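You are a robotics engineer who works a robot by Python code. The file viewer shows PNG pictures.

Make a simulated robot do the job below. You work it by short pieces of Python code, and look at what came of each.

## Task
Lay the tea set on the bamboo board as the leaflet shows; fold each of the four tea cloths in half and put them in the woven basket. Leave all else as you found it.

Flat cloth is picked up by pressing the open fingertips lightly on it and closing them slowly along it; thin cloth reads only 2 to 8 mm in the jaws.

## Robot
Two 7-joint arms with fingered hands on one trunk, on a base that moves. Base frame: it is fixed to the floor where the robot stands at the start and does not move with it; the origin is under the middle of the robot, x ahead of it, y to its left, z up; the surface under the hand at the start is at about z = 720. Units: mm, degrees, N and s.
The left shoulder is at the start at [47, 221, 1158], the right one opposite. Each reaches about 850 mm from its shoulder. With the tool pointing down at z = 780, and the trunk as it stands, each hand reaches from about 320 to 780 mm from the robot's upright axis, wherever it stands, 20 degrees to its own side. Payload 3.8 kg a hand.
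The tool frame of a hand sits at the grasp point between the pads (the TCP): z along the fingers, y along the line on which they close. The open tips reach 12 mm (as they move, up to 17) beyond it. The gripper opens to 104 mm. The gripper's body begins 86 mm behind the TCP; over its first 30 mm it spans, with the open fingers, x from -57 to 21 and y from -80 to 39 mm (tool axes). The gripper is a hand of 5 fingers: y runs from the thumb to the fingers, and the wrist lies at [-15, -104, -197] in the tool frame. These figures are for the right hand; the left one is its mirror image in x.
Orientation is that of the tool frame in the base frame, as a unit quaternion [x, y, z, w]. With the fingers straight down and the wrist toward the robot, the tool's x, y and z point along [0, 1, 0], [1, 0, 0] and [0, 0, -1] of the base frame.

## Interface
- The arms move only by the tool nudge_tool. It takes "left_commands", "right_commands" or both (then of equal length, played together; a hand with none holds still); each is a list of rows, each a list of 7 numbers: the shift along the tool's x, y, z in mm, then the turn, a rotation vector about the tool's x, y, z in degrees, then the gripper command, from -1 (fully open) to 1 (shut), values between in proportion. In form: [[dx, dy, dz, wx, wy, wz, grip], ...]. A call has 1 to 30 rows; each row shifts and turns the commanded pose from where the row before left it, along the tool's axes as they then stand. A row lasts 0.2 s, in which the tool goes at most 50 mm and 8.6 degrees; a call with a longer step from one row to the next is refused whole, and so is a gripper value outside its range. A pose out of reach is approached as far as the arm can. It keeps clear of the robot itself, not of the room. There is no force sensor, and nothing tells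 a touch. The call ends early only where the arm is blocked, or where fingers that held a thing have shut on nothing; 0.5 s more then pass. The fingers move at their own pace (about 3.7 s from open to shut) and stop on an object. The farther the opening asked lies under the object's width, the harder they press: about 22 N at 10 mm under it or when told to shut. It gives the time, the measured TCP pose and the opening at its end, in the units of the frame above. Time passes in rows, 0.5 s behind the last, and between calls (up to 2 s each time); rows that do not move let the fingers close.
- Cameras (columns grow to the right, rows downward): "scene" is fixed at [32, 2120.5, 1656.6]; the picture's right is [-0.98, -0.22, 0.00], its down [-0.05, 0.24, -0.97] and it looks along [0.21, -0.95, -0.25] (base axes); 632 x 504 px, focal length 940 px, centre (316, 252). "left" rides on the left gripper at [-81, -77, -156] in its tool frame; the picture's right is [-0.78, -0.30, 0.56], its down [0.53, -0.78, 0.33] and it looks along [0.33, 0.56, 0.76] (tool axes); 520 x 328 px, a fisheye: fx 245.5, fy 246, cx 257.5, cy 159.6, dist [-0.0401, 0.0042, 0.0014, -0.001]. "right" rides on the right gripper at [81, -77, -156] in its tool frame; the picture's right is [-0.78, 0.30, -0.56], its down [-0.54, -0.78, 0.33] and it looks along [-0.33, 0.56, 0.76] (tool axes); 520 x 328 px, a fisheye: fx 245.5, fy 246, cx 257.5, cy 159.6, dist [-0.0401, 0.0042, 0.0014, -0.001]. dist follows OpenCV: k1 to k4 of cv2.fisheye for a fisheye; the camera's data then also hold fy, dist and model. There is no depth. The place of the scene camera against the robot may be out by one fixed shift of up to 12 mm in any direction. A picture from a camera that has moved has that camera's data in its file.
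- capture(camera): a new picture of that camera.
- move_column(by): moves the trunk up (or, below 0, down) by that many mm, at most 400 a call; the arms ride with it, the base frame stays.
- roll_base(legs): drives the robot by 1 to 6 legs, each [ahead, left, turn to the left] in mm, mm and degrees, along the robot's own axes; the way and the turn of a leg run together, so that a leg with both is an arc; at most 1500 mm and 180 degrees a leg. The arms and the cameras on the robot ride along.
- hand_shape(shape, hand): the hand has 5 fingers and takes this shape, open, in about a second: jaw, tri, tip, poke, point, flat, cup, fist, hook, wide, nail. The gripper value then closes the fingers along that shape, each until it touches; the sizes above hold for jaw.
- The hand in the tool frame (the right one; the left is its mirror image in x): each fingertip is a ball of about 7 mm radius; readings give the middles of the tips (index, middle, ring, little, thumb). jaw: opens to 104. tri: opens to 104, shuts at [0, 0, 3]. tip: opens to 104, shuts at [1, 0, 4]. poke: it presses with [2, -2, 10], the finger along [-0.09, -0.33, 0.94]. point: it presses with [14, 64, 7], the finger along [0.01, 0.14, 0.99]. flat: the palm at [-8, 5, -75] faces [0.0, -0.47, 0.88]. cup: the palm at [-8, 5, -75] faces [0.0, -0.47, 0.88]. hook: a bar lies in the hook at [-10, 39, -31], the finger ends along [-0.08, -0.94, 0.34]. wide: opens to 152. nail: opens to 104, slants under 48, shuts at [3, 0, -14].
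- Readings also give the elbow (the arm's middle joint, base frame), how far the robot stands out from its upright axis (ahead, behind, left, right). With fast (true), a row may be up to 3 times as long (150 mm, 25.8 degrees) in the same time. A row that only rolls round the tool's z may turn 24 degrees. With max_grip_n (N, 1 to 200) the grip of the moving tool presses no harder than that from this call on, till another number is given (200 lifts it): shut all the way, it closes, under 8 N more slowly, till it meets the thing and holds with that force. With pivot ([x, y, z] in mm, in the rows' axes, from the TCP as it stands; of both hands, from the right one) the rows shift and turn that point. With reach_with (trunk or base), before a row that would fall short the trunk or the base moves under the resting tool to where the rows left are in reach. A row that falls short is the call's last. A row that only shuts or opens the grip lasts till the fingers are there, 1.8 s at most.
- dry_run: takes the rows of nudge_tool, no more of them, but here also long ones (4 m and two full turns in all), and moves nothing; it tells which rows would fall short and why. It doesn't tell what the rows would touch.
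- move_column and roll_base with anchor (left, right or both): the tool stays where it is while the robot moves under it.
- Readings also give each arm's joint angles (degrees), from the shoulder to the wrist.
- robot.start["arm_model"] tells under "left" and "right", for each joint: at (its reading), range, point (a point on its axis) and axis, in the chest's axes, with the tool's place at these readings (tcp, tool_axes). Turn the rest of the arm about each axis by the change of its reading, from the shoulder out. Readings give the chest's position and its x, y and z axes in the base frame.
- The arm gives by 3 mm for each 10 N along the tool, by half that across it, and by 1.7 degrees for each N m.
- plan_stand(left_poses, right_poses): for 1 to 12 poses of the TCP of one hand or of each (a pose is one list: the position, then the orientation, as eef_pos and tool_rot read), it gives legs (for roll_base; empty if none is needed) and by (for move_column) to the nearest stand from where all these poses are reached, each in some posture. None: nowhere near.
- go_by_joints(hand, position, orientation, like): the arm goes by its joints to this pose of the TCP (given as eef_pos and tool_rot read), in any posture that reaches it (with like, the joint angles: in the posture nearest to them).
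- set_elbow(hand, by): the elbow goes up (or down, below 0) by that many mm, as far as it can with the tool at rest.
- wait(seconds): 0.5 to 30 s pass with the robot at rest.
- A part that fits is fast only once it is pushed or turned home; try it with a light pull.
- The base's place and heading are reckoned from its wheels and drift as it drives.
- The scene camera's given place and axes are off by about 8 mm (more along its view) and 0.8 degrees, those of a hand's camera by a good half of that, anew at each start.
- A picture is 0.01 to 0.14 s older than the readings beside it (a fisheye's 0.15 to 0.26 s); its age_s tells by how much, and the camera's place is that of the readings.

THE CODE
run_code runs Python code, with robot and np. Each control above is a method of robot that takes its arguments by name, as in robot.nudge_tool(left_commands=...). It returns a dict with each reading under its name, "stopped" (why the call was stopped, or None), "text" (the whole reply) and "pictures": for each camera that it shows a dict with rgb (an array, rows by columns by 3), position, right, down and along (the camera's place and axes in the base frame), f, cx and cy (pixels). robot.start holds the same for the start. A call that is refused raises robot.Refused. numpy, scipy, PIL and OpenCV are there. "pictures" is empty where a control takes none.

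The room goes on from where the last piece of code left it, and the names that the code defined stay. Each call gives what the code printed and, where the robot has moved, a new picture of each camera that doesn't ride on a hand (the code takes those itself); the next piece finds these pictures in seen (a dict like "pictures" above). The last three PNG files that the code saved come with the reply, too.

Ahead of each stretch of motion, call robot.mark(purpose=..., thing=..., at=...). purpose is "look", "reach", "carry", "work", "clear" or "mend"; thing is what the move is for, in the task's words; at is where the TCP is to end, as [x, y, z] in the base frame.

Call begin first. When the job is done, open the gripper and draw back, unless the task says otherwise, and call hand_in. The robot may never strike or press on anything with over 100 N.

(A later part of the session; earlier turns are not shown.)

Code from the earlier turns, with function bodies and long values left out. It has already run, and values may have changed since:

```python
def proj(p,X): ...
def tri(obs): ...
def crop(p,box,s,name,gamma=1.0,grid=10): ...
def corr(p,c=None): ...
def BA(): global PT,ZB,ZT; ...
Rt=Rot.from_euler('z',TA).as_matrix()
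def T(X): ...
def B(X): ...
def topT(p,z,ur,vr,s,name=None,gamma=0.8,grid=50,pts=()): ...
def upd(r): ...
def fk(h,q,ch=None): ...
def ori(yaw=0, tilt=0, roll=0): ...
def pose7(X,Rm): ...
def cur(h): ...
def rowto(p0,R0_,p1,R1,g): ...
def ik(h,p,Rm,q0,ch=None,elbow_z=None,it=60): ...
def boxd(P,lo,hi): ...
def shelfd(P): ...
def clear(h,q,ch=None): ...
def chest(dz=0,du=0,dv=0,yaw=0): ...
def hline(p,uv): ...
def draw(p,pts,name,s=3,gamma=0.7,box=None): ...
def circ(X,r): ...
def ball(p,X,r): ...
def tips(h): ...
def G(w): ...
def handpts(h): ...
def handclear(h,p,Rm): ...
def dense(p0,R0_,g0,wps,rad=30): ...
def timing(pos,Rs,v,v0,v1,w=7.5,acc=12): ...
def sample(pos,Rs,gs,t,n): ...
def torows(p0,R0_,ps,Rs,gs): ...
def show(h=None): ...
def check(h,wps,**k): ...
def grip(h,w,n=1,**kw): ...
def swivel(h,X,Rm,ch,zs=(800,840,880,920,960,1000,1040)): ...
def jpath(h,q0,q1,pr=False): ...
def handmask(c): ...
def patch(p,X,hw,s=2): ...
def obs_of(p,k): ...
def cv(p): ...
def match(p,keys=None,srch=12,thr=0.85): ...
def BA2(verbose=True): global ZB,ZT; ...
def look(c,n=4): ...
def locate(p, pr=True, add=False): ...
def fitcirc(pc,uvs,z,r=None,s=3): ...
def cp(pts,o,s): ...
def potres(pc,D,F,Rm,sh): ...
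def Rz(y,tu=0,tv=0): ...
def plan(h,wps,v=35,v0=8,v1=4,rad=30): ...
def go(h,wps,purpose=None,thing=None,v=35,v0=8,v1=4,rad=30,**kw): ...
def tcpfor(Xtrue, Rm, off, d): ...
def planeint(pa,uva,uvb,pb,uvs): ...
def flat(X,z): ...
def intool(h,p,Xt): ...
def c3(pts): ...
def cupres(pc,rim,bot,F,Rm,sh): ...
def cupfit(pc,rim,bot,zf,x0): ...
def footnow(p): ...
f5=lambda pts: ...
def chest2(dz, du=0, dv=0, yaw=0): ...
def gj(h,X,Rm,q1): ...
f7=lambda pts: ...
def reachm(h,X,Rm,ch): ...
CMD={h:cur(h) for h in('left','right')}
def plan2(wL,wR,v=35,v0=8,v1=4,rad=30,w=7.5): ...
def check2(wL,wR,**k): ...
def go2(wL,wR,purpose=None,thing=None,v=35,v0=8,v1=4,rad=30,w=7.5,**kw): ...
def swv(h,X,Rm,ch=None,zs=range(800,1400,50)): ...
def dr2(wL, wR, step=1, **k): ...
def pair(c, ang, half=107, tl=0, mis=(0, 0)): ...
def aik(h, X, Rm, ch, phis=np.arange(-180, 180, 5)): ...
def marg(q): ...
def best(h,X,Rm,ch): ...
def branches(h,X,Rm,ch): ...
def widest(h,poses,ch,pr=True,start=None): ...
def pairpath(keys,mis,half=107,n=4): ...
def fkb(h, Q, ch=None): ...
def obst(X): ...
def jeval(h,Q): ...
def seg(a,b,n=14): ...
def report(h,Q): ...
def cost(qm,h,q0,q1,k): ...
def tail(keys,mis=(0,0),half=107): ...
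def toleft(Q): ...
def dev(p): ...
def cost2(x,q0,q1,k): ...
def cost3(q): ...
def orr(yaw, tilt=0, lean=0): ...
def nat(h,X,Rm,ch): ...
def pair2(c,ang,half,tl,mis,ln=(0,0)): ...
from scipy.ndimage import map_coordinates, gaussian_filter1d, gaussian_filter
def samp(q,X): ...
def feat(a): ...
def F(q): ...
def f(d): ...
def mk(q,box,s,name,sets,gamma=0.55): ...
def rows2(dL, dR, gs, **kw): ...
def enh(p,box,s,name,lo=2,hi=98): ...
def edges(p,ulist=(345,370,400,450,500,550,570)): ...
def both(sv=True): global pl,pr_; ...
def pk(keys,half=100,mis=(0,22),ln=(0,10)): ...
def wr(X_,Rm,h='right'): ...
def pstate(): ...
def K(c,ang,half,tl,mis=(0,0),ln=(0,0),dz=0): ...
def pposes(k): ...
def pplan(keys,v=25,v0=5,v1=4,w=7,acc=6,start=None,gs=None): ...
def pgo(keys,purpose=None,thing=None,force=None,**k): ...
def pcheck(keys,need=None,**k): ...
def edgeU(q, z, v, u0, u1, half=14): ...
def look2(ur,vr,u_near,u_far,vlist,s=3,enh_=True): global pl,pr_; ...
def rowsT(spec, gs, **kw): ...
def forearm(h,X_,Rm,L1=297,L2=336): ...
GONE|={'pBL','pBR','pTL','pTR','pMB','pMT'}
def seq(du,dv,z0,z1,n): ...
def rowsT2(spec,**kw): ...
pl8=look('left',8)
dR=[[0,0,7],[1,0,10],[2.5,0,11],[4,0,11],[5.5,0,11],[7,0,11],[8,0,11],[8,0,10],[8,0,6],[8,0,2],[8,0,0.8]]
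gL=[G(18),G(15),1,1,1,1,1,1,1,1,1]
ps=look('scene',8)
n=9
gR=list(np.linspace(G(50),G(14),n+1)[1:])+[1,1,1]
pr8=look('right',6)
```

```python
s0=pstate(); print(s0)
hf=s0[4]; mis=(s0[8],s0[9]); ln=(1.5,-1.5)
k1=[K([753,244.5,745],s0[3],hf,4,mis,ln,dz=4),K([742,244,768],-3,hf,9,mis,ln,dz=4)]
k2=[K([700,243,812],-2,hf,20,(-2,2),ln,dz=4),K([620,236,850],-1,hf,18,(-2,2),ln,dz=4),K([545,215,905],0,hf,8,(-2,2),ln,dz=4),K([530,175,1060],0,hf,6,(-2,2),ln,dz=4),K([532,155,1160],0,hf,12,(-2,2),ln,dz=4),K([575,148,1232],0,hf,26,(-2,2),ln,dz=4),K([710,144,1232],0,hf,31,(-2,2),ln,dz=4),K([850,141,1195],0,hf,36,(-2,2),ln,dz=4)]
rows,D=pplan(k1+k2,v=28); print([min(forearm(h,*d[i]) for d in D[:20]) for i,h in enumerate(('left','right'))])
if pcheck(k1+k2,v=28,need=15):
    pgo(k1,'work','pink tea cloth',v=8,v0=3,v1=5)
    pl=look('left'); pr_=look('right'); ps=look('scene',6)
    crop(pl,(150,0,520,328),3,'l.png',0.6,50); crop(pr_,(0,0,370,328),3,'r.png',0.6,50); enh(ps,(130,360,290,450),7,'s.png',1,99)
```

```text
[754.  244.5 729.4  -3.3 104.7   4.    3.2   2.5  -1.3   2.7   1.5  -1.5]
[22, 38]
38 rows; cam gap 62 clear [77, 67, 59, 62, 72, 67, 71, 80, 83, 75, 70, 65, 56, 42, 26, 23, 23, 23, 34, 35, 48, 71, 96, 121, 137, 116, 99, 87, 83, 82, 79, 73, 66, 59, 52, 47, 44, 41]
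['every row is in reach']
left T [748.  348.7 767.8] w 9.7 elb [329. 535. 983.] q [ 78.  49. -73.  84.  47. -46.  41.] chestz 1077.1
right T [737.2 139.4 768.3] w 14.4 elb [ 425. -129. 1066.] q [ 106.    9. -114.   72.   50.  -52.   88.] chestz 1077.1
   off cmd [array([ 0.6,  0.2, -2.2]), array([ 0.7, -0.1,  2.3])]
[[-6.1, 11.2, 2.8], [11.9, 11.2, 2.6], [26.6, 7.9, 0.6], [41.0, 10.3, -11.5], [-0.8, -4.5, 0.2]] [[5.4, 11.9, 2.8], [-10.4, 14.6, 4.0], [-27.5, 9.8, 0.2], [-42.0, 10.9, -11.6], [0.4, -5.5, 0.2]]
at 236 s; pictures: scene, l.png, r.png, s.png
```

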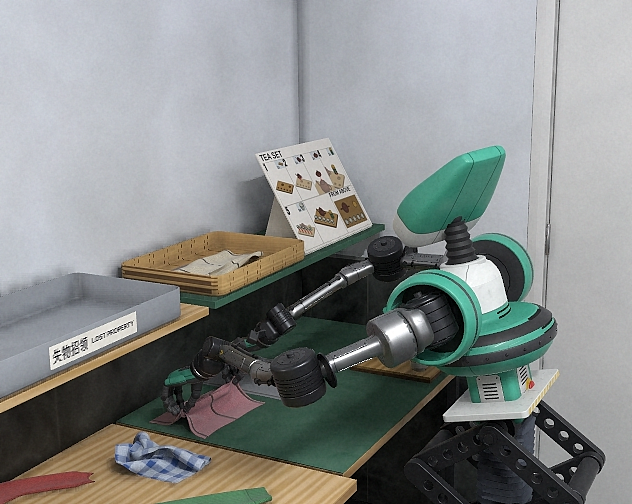

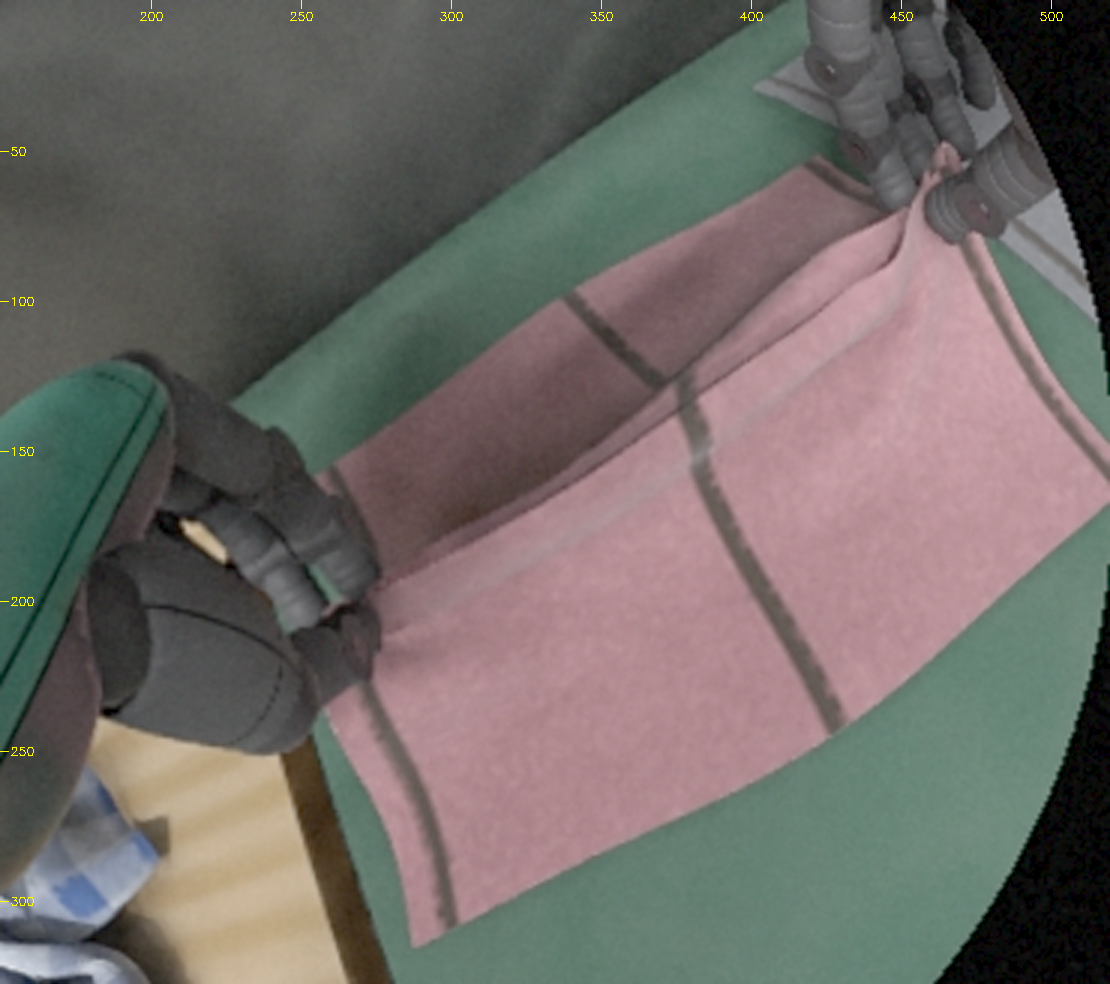

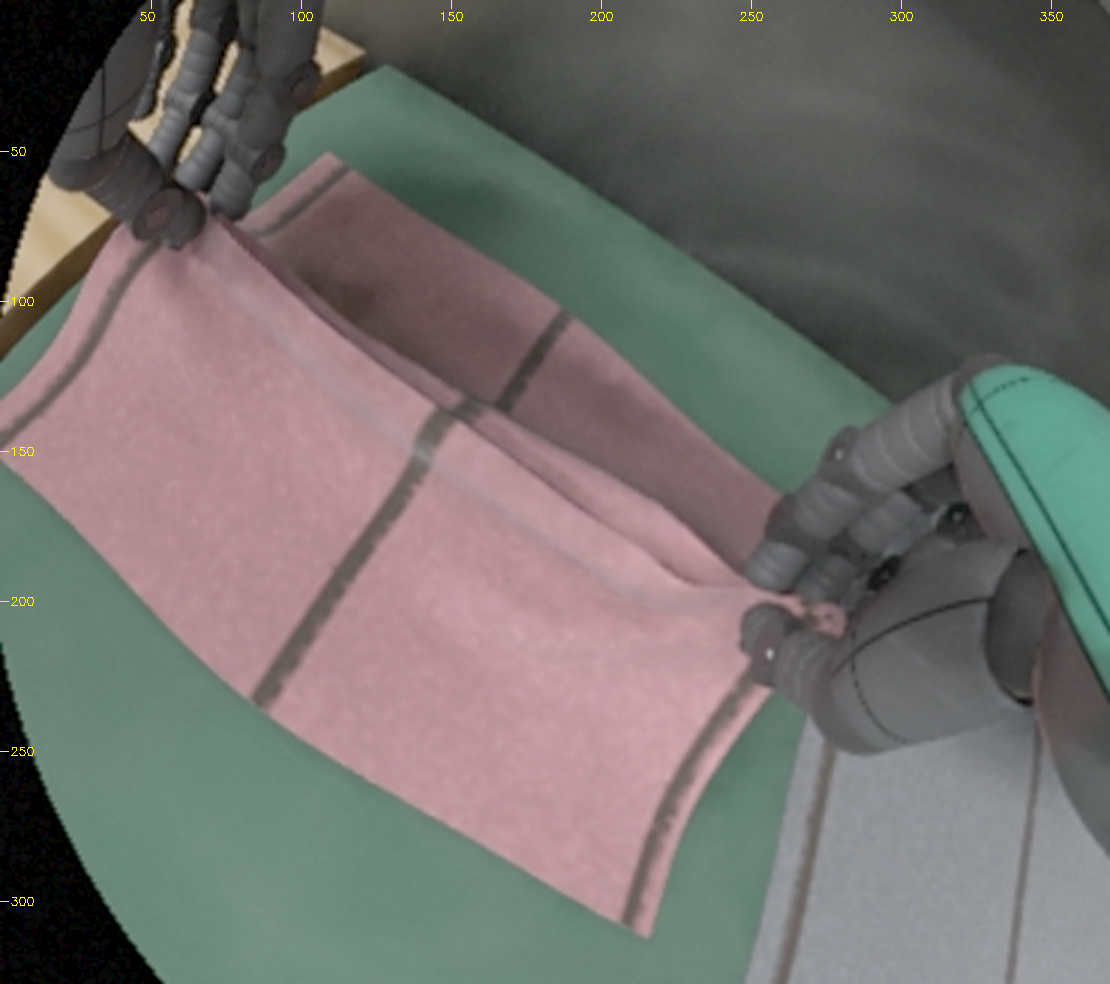

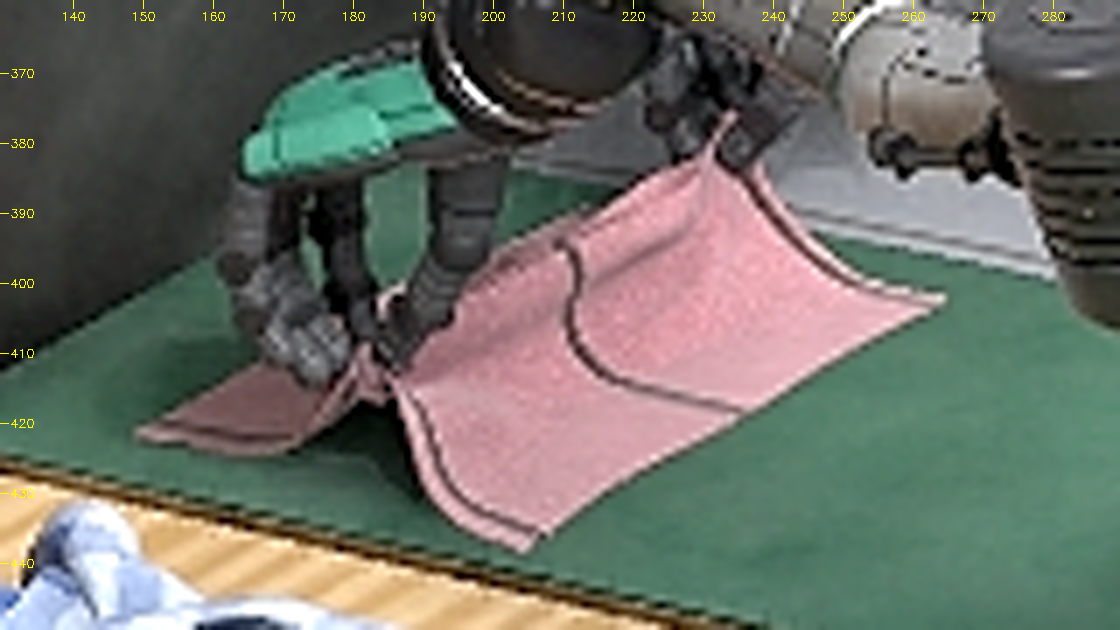

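```python
m2=(-2,2)
k2=[K([726,243,802],-2.5,hf,17,m2,ln,dz=4),K([685,241,838],-1.5,hf,22,m2,ln,dz=4),K([615,233,858],-1,hf,18,m2,ln,dz=4),K([543,213,910],0,hf,8,m2,ln,dz=4),K([528,175,1060],0,hf,6,m2,ln,dz=4),K([531,155,1160],0,hf,12,m2,ln,dz=4),K([575,148,1232],0,hf,25,m2,ln,dz=4),K([700,144,1232],0,hf,29,m2,ln,dz=4),K([790,141,1198],0,hf,31,m2,ln,dz=4)]
rows,D=pplan(k2,v=26); print([min(forearm(h,*d[i]) for d in D[:20]) for i,h in enumerate(('left','right'))])
if pcheck(k2,v=26,need=15):
    pgo(k2,'carry','pink tea cloth',v=26,acc=4)
    pl=look('left'); pr_=look('right'); ps=look('scene',6)
    crop(pl,(150,0,520,328),3,'l.png',0.8,50); crop(pr_,(0,0,370,328),3,'r.png',0.8,50); crop(ps,(110,170,310,310),6,'s.png',0.8)
```

```text
[35, 48]
36 rows; cam gap 62 clear [57, 56, 59, 58, 58, 66, 77, 78, 72, 68, 65, 58, 47, 31, 24, 26, 25, 29, 36, 39, 55, 77, 100, 123, 136, 117, 101, 89, 85, 84, 78, 70, 63, 56, 51, 48]
['every row is in reach']
left T [ 791.3  246.8 1198.7] w 9.4 elb [ 394.  453. 1129.] q [114.  29. -62.  74.  47. -70.  39.] chestz 1076.4
right T [ 789.6   37.4 1199.1] w 8.6 elb [ 370. -204. 1209.] q [135.  24. -96.  70.  64. -58.  54.] chestz 1076.4
   off cmd [array([ 1.3,  1.1, -1.3]), array([-0.4,  1.1,  3.1])]
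[[-6.5, 10.5, 3.1], [11.6, 10.5, 3.1], [27.6, 6.8, 0.4], [41.0, 10.3, -11.5], [-1.5, -3.0, 0.0]] [[5.7, 10.9, 3.9], [-11.2, 11.7, 3.3], [-27.6, 6.7, 0.1], [-43.6, 9.8, -12.0], [1.4, -5.7, 1.3]]
at 246 s; pictures: scene, l.png, r.png, s.png
```

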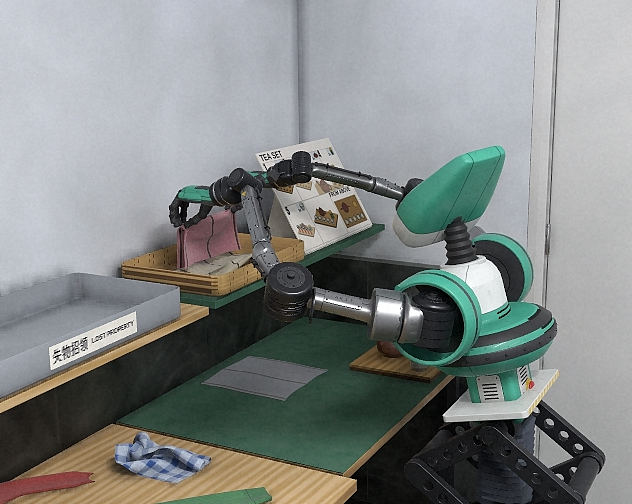

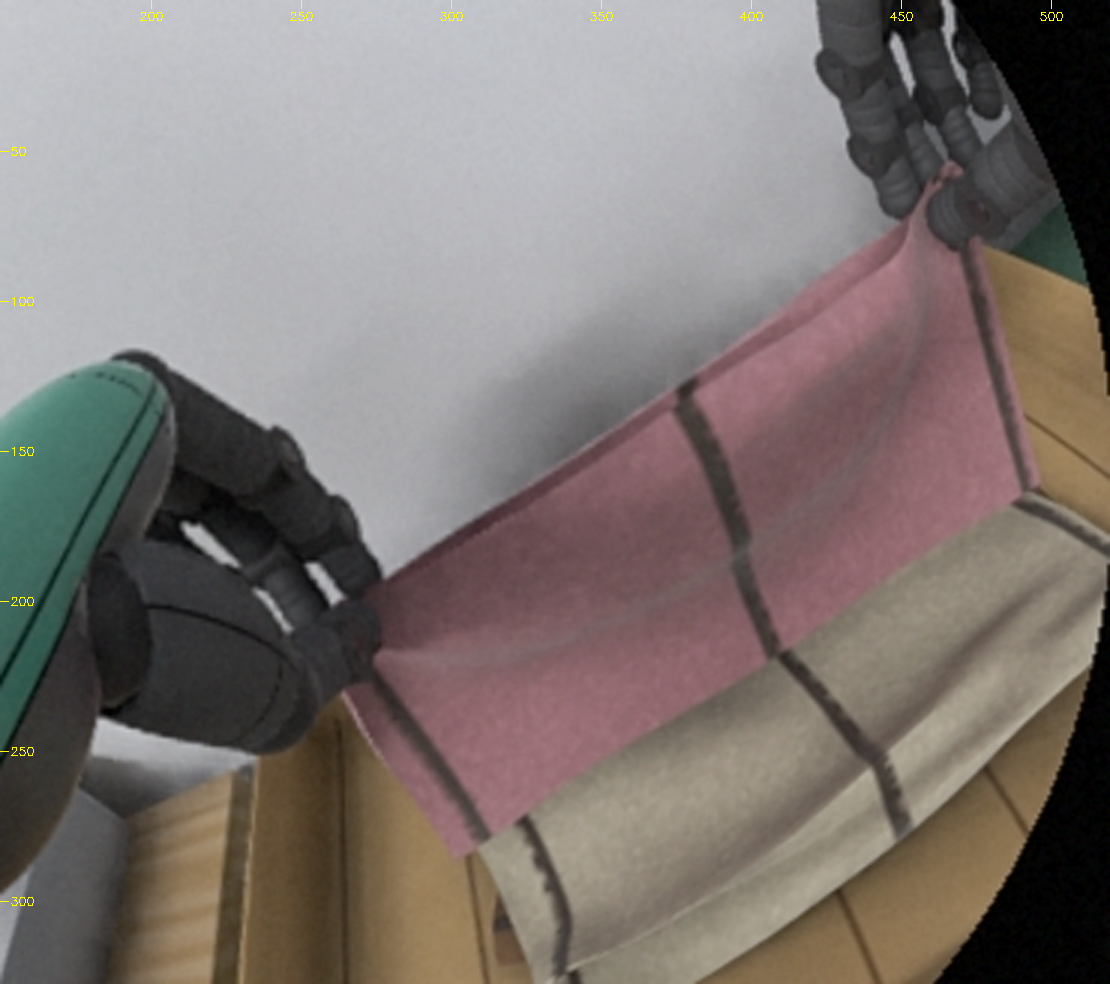

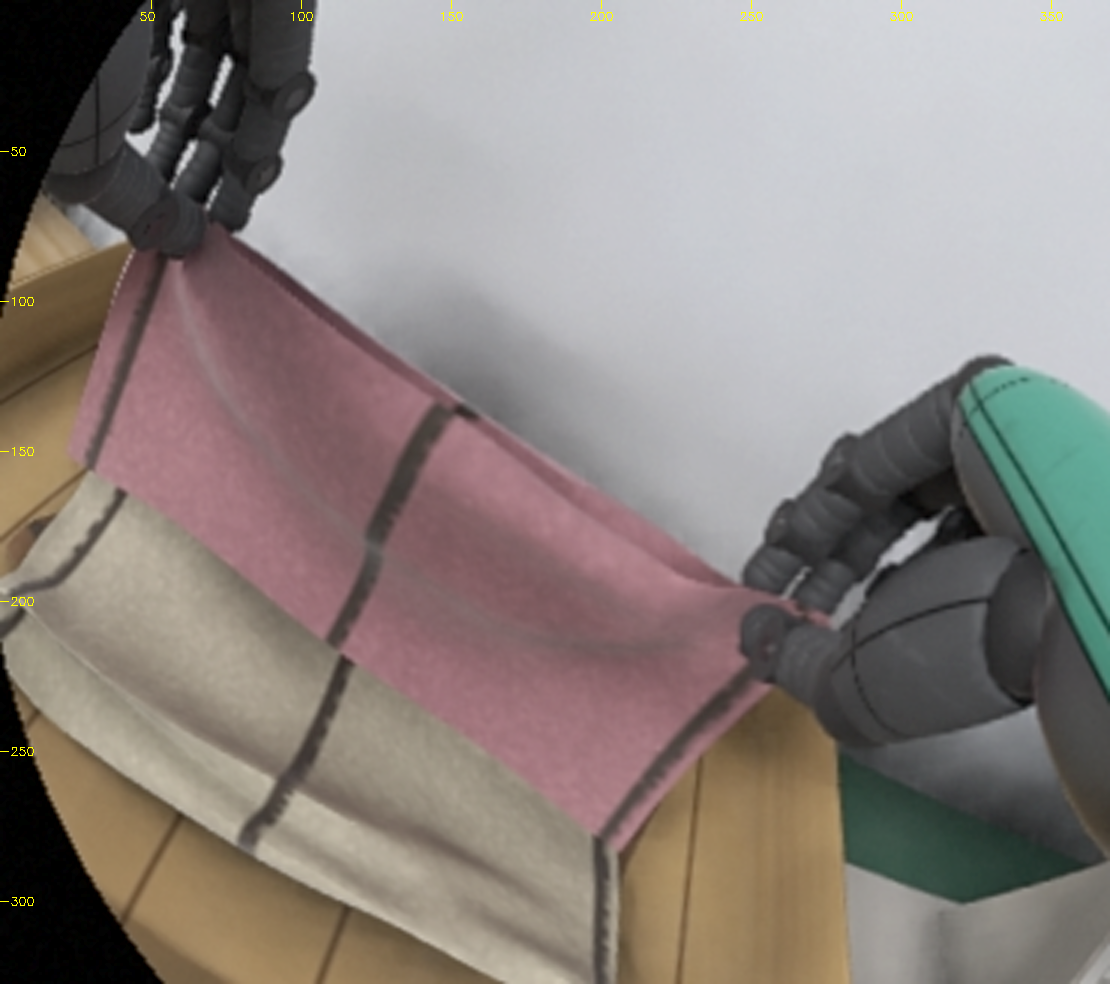

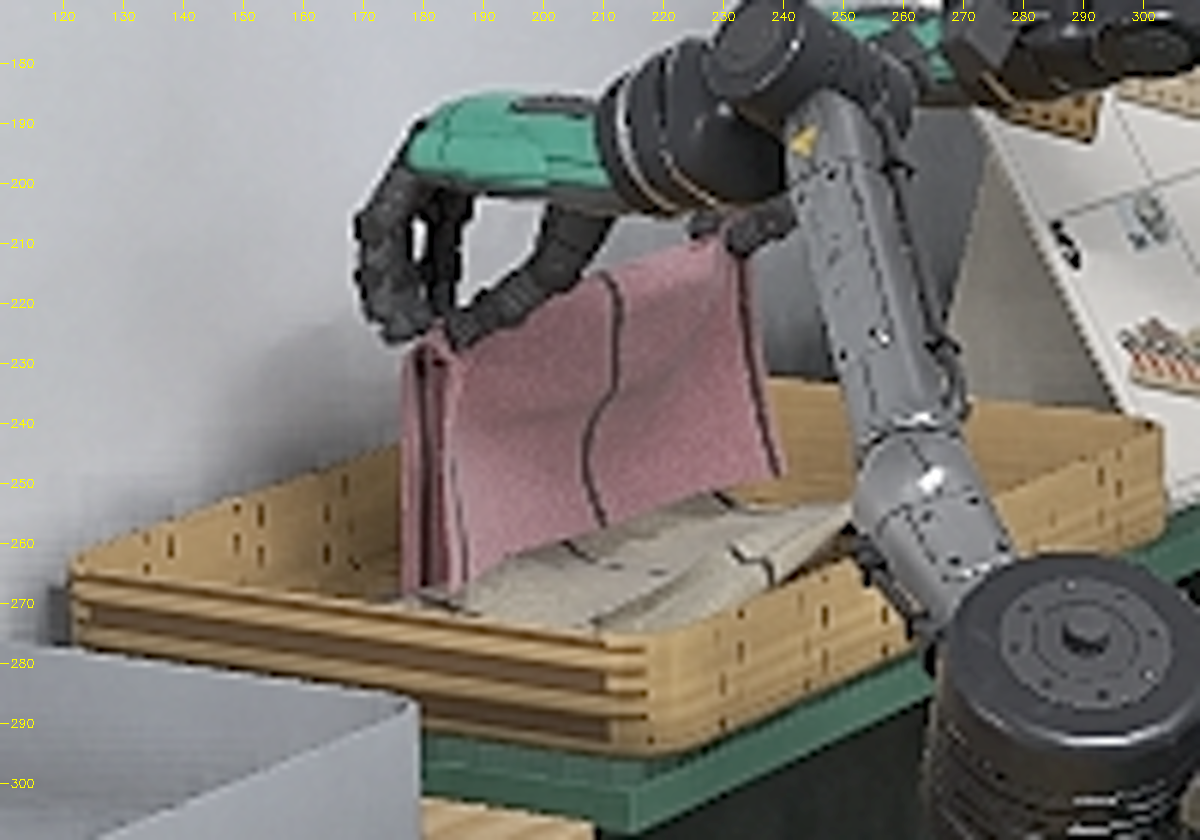

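```python
k3=[K([808,141,1182],0,hf,31,m2,ln,dz=4),K([783,141,1157],0,hf,29,m2,ln,dz=4),K([750,141,1129],0,hf,26,m2,ln,dz=4),K([722,141,1109],0,hf,23,m2,ln,dz=4),K([708,141,1101],0,hf,21,m2,ln,dz=4)]
if pcheck(k3,v=14):
    pgo(k3,'carry','pink tea cloth',v=14)
    k4=[K([704,141,1101],0,hf,19,m2,ln,dz=4),K([704,141,1107],0,hf,15,m2,ln,dz=4),K([706,141,1120],0,hf,11,m2,ln,dz=4)]
    pgo(k4,'clear','pink tea cloth',v=2.4,v0=2,v1=2,w=1.4,gs=[G(16),G(36),G(60)])
    pl=look('left'); pr_=look('right'); ps=look('scene',6)
    topT(corr(pl),1078,(630,900),(-30,330),3,'l.png',0.9); topT(corr(pr_),1078,(630,900),(-30,330),3,'r.png',0.9); crop(ps,(150,220,290,300),8,'s.png',0.8)
```

```text
13 rows; cam gap 65 clear [45, 37, 25, 17, 9, 1, -7, -9, -9, -9, -9, -9, -9]
['every row is in reach']
left T [ 709.4  246.2 1101.4] w 9.4 elb [ 371.  505. 1089.] q [105.  41. -62.  98.  51. -80.  49.] chestz 1078.2
right T [ 708.3   36.8 1102.3] w 8.6 elb [ 355. -255. 1191.] q [133.  35. -97.  95.  64. -67.  66.] chestz 1078.2
   off cmd [array([ 1.4,  0.5, -1.6]), array([0.3, 0.5, 3.3])]
[[-6.5, 10.5, 3.1], [11.6, 10.5, 3.1], [27.6, 6.8, 0.4], [41.0, 10.3, -11.5], [-1.5, -3.0, 0.0]] [[5.7, 10.9, 3.9], [-11.2, 11.7, 3.3], [-27.6, 6.7, 0.1], [-43.6, 9.8, -12.0], [1.4, -5.7, 1.3]]
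left T [ 706.4  247.5 1121. ] w 58.0 elb [ 385.  478. 1112.] q [110.  35. -60.  86.  59. -89.  42.] chestz 1077.6
right T [ 705.4   37.6 1120.7] w 59.4 elb [ 362. -230. 1204.] q [135.  30. -95.  83.  78. -73.  54.] chestz 1077.6
   off cmd [array([ 0.4,  1.8, -1. ]), array([-0.6,  1.2,  2.7])]
[[-5.8, 36.7, 3.9], [11.1, 36.9, 3.8], [27.5, 38.5, -0.4], [43.7, 39.8, -12.1], [0.6, -36.5, 2.6]] [[5.9, 36.8, 4.5], [-10.9, 36.4, 4.4], [-27.9, 36.8, 0.3], [-42.7, 39.9, -12.4], [-0.8, -37.6, 2.9]]
at 252 s; pictures: scene, l.png, r.png, s.png
```

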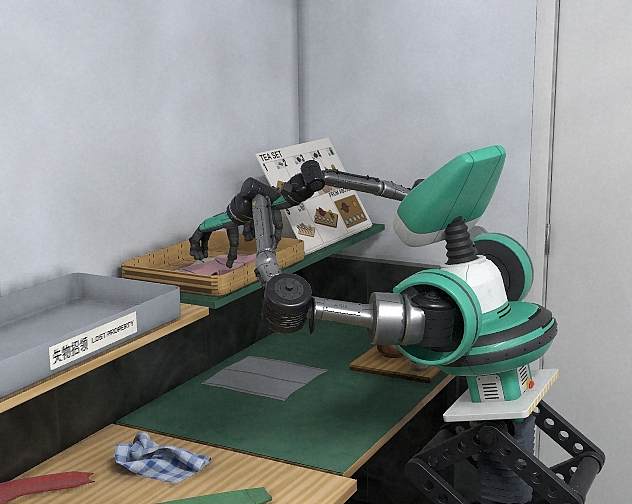

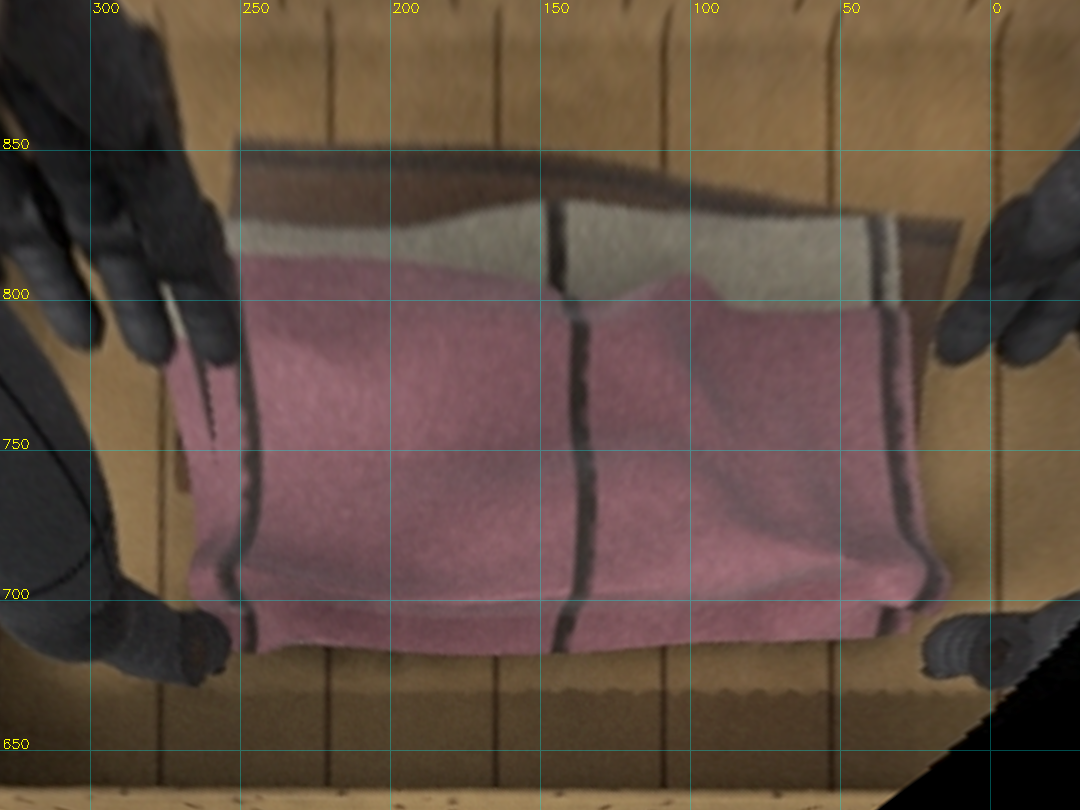

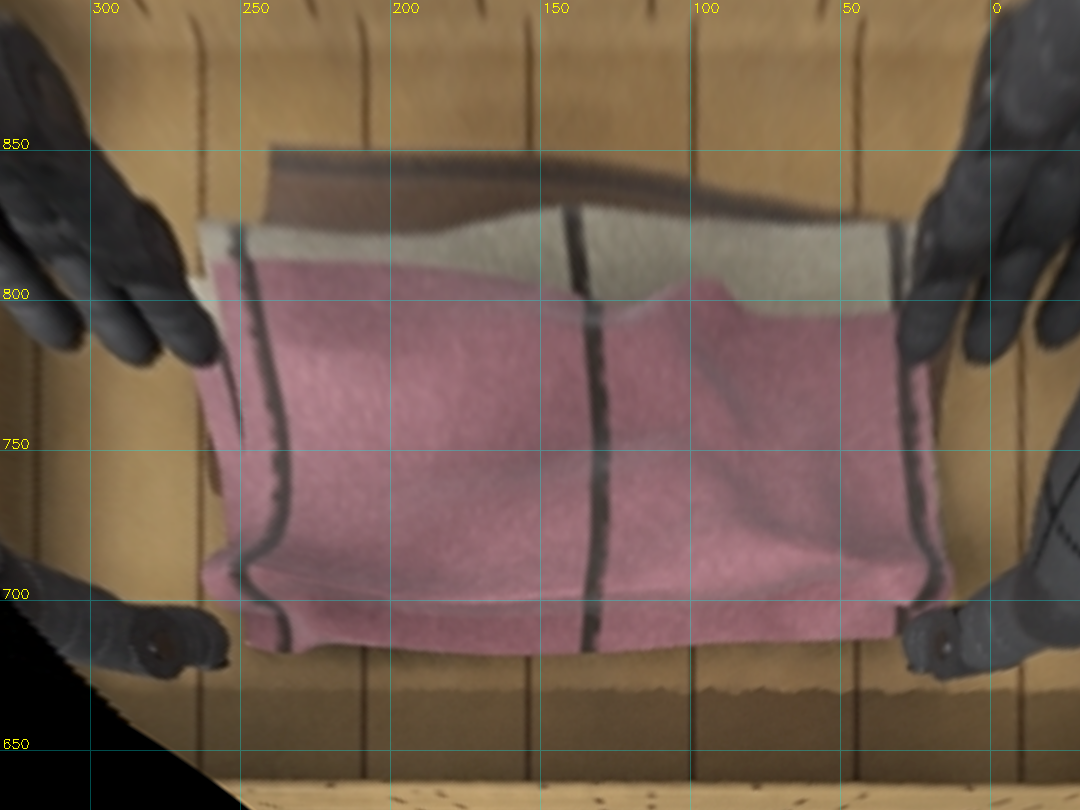

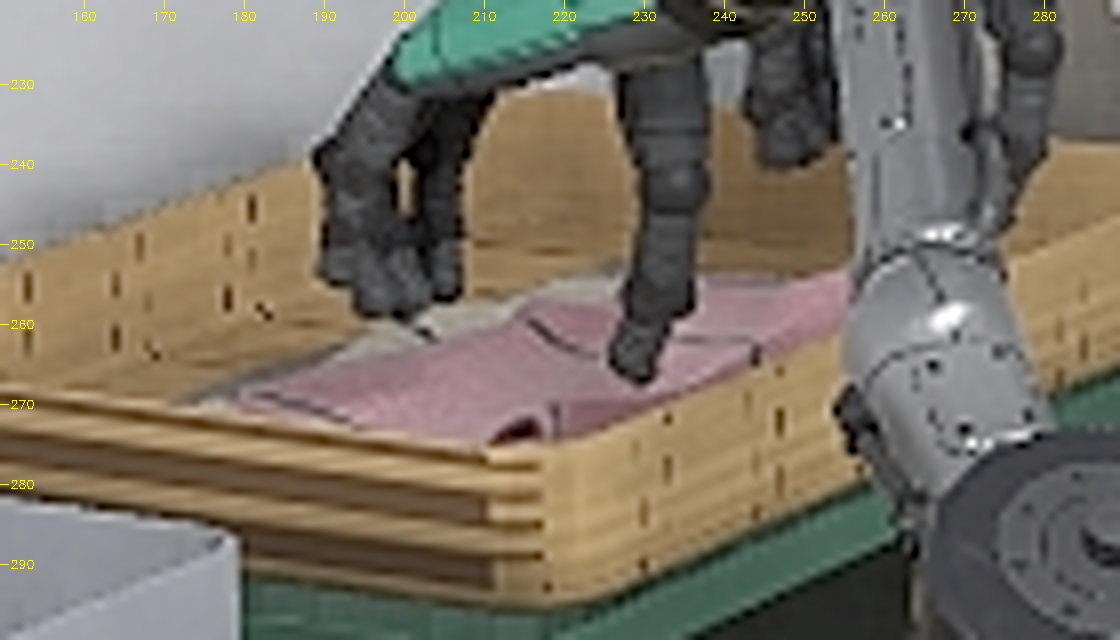

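```python
mis,ln=(-2,2),(1.5,-1.5)
k5=[K([695,138,1152],0,104,9,mis,ln,dz=3),K([620,125,1165],0,103,8,mis,ln,dz=3),K([535,105,1150],0,103,5,mis,ln,dz=3),K([520,80,1050],0,103,2,mis,ln,dz=3),K([525,35,900],0,103,4,mis,ln,dz=3),K([585,0,803],0,103,8,mis,ln,dz=3),K([685,-22,765],0,103.5,5,mis,ln,dz=3),K([750,-27,748],0,104,1.3,mis,ln,dz=3)]
gs5=[G(64)]+[G(66)]*7
rows,D=pplan(k5,v=40,acc=10); fa=[[forearm(h,*d[i]) for d in D] for i,h in enumerate(('left','right'))]; print(fa)
ok=pcheck(k5,v=40,acc=10,gs=gs5); print(ok)
```

```text
[[168, 183, 201, 222, 240, 254, 256, 243, 229, 217, 207, 198, 190, 182, 171, 156, 135, 107, 80, 60, 45, 35, 30, 27], [162, 177, 197, 219, 240, 260, 271, 258, 240, 221, 206, 197, 189, 182, 171, 158, 139, 110, 82, 60, 43, 31, 24, 20]]
24 rows; cam gap 58 clear [0, 20, 36, 53, 52, 47, 46, 40, 34, 33, 32, 49, 69, 88, 106, 120, 111, 96, 83, 68, 62, 61, 63, 63]
['every row is in reach']
True
at 252 s; pictures: scene
```

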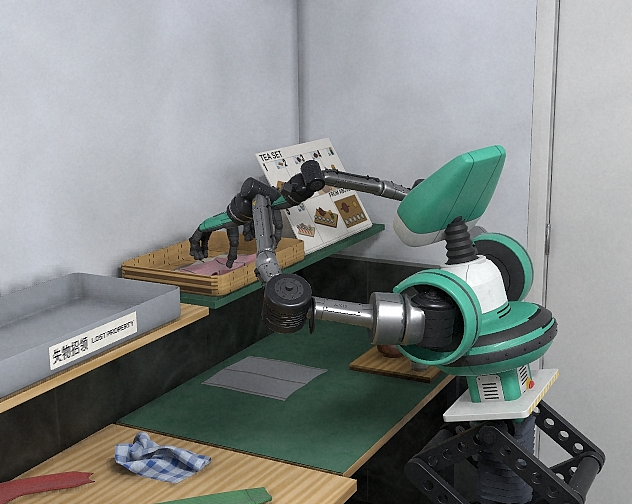

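```python
pgo(k5,'reach','grey tea cloth',v=40,acc=10,gs=gs5)
def edgeU(q,z,v,u0,u1,half=14):
    us_=np.arange(u0,u1,.25); X_=np.stack([us_,np.full_like(us_,v),np.full_like(us_,z)],-1)
    a=np.mean([samp(q,X_+[0,dv,0]) for dv in(-2,0,2)],0); uv=proj(q,X_@Rt.T)
    if (uv<1).any() or (uv[:,0]>518).any() or (uv[:,1]>326).any(): return np.nan
    d=np.abs(np.gradient(gaussian_filter1d(feat(a),4))); return float(us_[8:-8][np.argmax(d[8:-8])])
ZP={'left':722.0,'right':720.5}
look2((590,930),(-185,135),(600,640),(860,900),(75,30,-15,-60,-120))
```

```text
left T [748.4  76.9 748.6] w 63.7 elb [ 418.  337. 1001.] q [ 90.   7. -91.  57.  48. -57.  62.] chestz 1077.9
right T [ 751.4 -130.1  749.9] w 65.2 elb [ 366. -286. 1066.] q [ 106.   42. -116.   75.   69.  -35.   49.] chestz 1077.9
   off cmd [array([-1.6, -0.1, -0.9]), array([1.4, 0.9, 3.4])]
[[-5.7, 39.8, 4.6], [11.3, 40.1, 3.4], [27.7, 39.1, 0.2], [42.9, 41.2, -12.9], [-0.3, -39.9, 2.7]] [[6.4, 39.9, 3.6], [-10.4, 38.6, 4.2], [-28.9, 39.5, -0.4], [-43.4, 42.0, -11.8], [0.3, -39.5, 3.1]]
left tips [[788.0, 69.4, 744.8], [789.0, 86.4, 745.5], [708.6, 78.2, 745.3]] [(75, nan, 878.0), (30, nan, 879.5), (-15, 620.75, 884.0), (-60, 608.25, 881.0), (-120, nan, 875.5)]
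right tips [[791.1, -122.2, 747.8], [790.5, -139.1, 746.7], [712.0, -131.1, 745.5]] [(75, nan, 874.0), (30, nan, 875.25), (-15, 620.25, 879.25), (-60, nan, 879.0), (-120, nan, 872.5)]
at 257 s; pictures: scene, l.png, r.png
```

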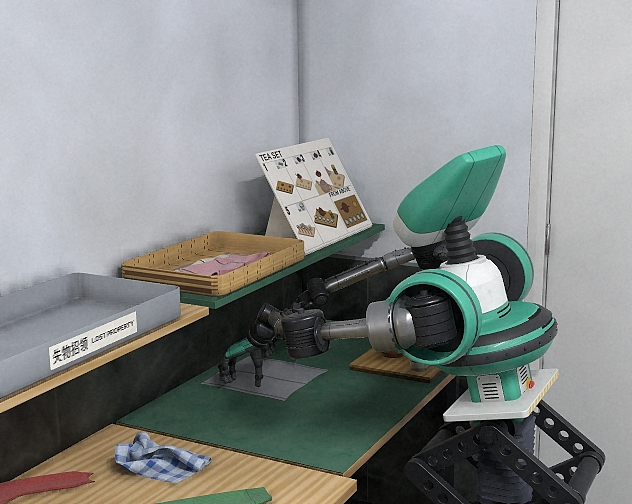

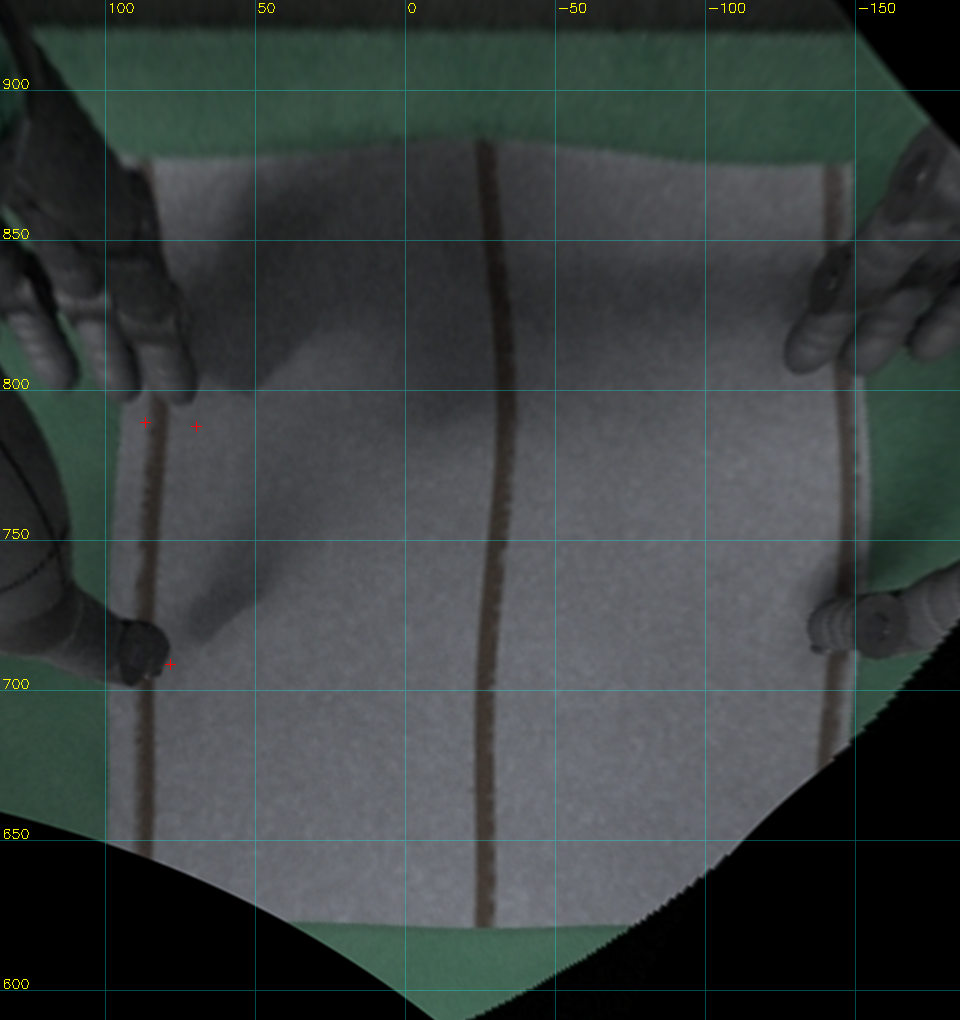

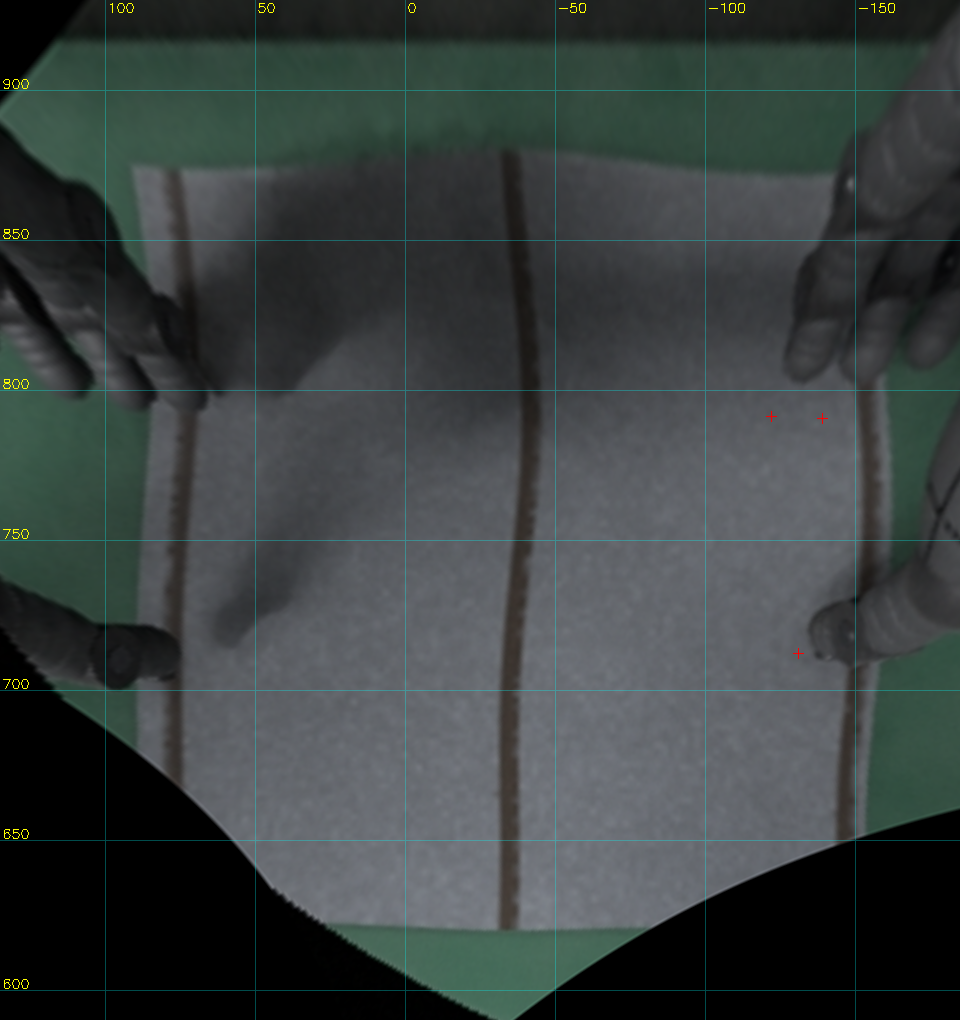

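```python
go2([([754,75,740],orr(-2,1.4,1.5)),([754,75,732.4],None)],[([748.6,-136,735],orr(2,1.0,-1.5)),([748.6,-136,725.6],None)],'reach','grey tea cloth',v=8,v0=5,v1=2,rad=3)
for h in CMD: print(h,T(tips(h))[[0,1,4]].round(1).tolist())
```

```text
left T [753.3  74.8 734.4] w 63.4 elb [416. 325. 994.] q [ 89.   4. -91.  53.  48. -55.  61.] chestz 1078.0
right T [ 749.9 -135.2  732.5] w 64.4 elb [ 367. -284. 1058.] q [ 104.   42. -116.   73.   69.  -34.   48.] chestz 1078.0
   off cmd [array([-0.7, -0.2,  2. ]), array([1.3, 0.8, 6.9])]
left [[792.9, 67.3, 730.6], [793.9, 84.3, 731.4], [712.2, 76.8, 730.2]]
right [[789.6, -127.3, 729.9], [788.9, -144.1, 728.9], [709.8, -137.8, 728.6]]
at 259 s; pictures: scene
```

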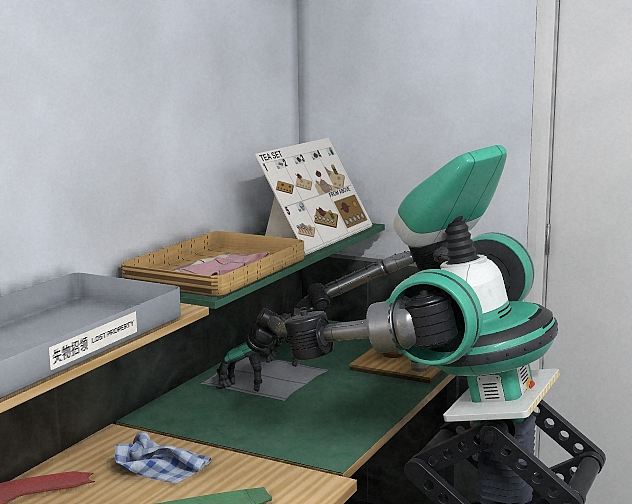

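```python
GONE|={'gBL','gBR','gTL','gTR','gMB','gMT'}
n=7; gs=list(np.linspace(G(66),G(35),n+1)[1:])
robot.mark(purpose='reach',thing='grey tea cloth',at=[float(x) for x in CMD['right'][0]])
r=rowsT2({'left':(seq(0,0,0,-.6,n),list(np.linspace(0,.6,n)),gs),'right':(seq(0,0,.3,-.2,n),list(np.linspace(0,.6,n)),gs)},max_grip_n=10)
def look2(ur,vr,u_near,u_far,vlist,s=3,gam=0.6):
    global pl,pr_
    pl=look('left'); pr_=look('right')
    for p,h,nm in((pl,'left','l.png'),(pr_,'right','r.png')):
        q=corr(p); z=ZP[h]; tp=T(tips(h))
        print(h,'tips',tp[[0,1,4]].round(1).tolist(),[(v,edgeU(q,z,v,*u_near),edgeU(q,z,v,*u_far)) for v in vlist])
        a=topT(q,z,ur,vr,s,nm,gam,pts=[t[:2] for t in tp[[0,1,4]]])
ZP['right']=719.5
look2((590,930),(-185,135),(610,665),(840,895),(75,30,-15,-60,-120))
ps=look('scene',8); enh(ps,(195,340,335,410),8,'s.png',1,99)
```

```text
None
left T [754.   74.2 733.5] w 31.7 elb [417. 328. 993.] q [ 89.   5. -91.  54.  46. -55.  62.] chestz 1077.8
right T [ 750.2 -134.8  731.8] w 30.6 elb [ 366. -284. 1057.] q [ 104.   42. -116.   74.   68.  -33.   49.] chestz 1077.8
   off cmd [array([ 0. , -0.8,  1.7]), array([1.6, 1.2, 6.4])]
[[-5.6, 17.7, 2.2], [10.9, 26.7, 3.1], [26.9, 21.2, 0.2], [42.7, 23.2, -12.0], [-0.5, -12.8, 0.8]] [[5.9, 19.5, 2.6], [-10.3, 22.0, 2.6], [-27.8, 19.3, -0.8], [-41.7, 20.8, -11.9], [1.1, -18.7, 2.1]]
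left tips [[771.6, 67.9, 732.1], [781.2, 84.0, 730.9], [741.2, 74.1, 732.3]] [(75, nan, 878.75), (30, nan, 880.0), (-15, 643.0, 883.75), (-60, 642.75, 880.25), (-120, nan, 873.0)]
right tips [[769.5, -128.2, 730.0], [772.6, -144.3, 729.5], [731.5, -134.3, 729.2]] [(75, nan, 877.0), (30, nan, 878.0), (-15, 642.25, 882.25), (-60, 641.25, 880.5), (-120, nan, 872.5)]
at 261 s; pictures: scene, l.png, r.png, s.png
```

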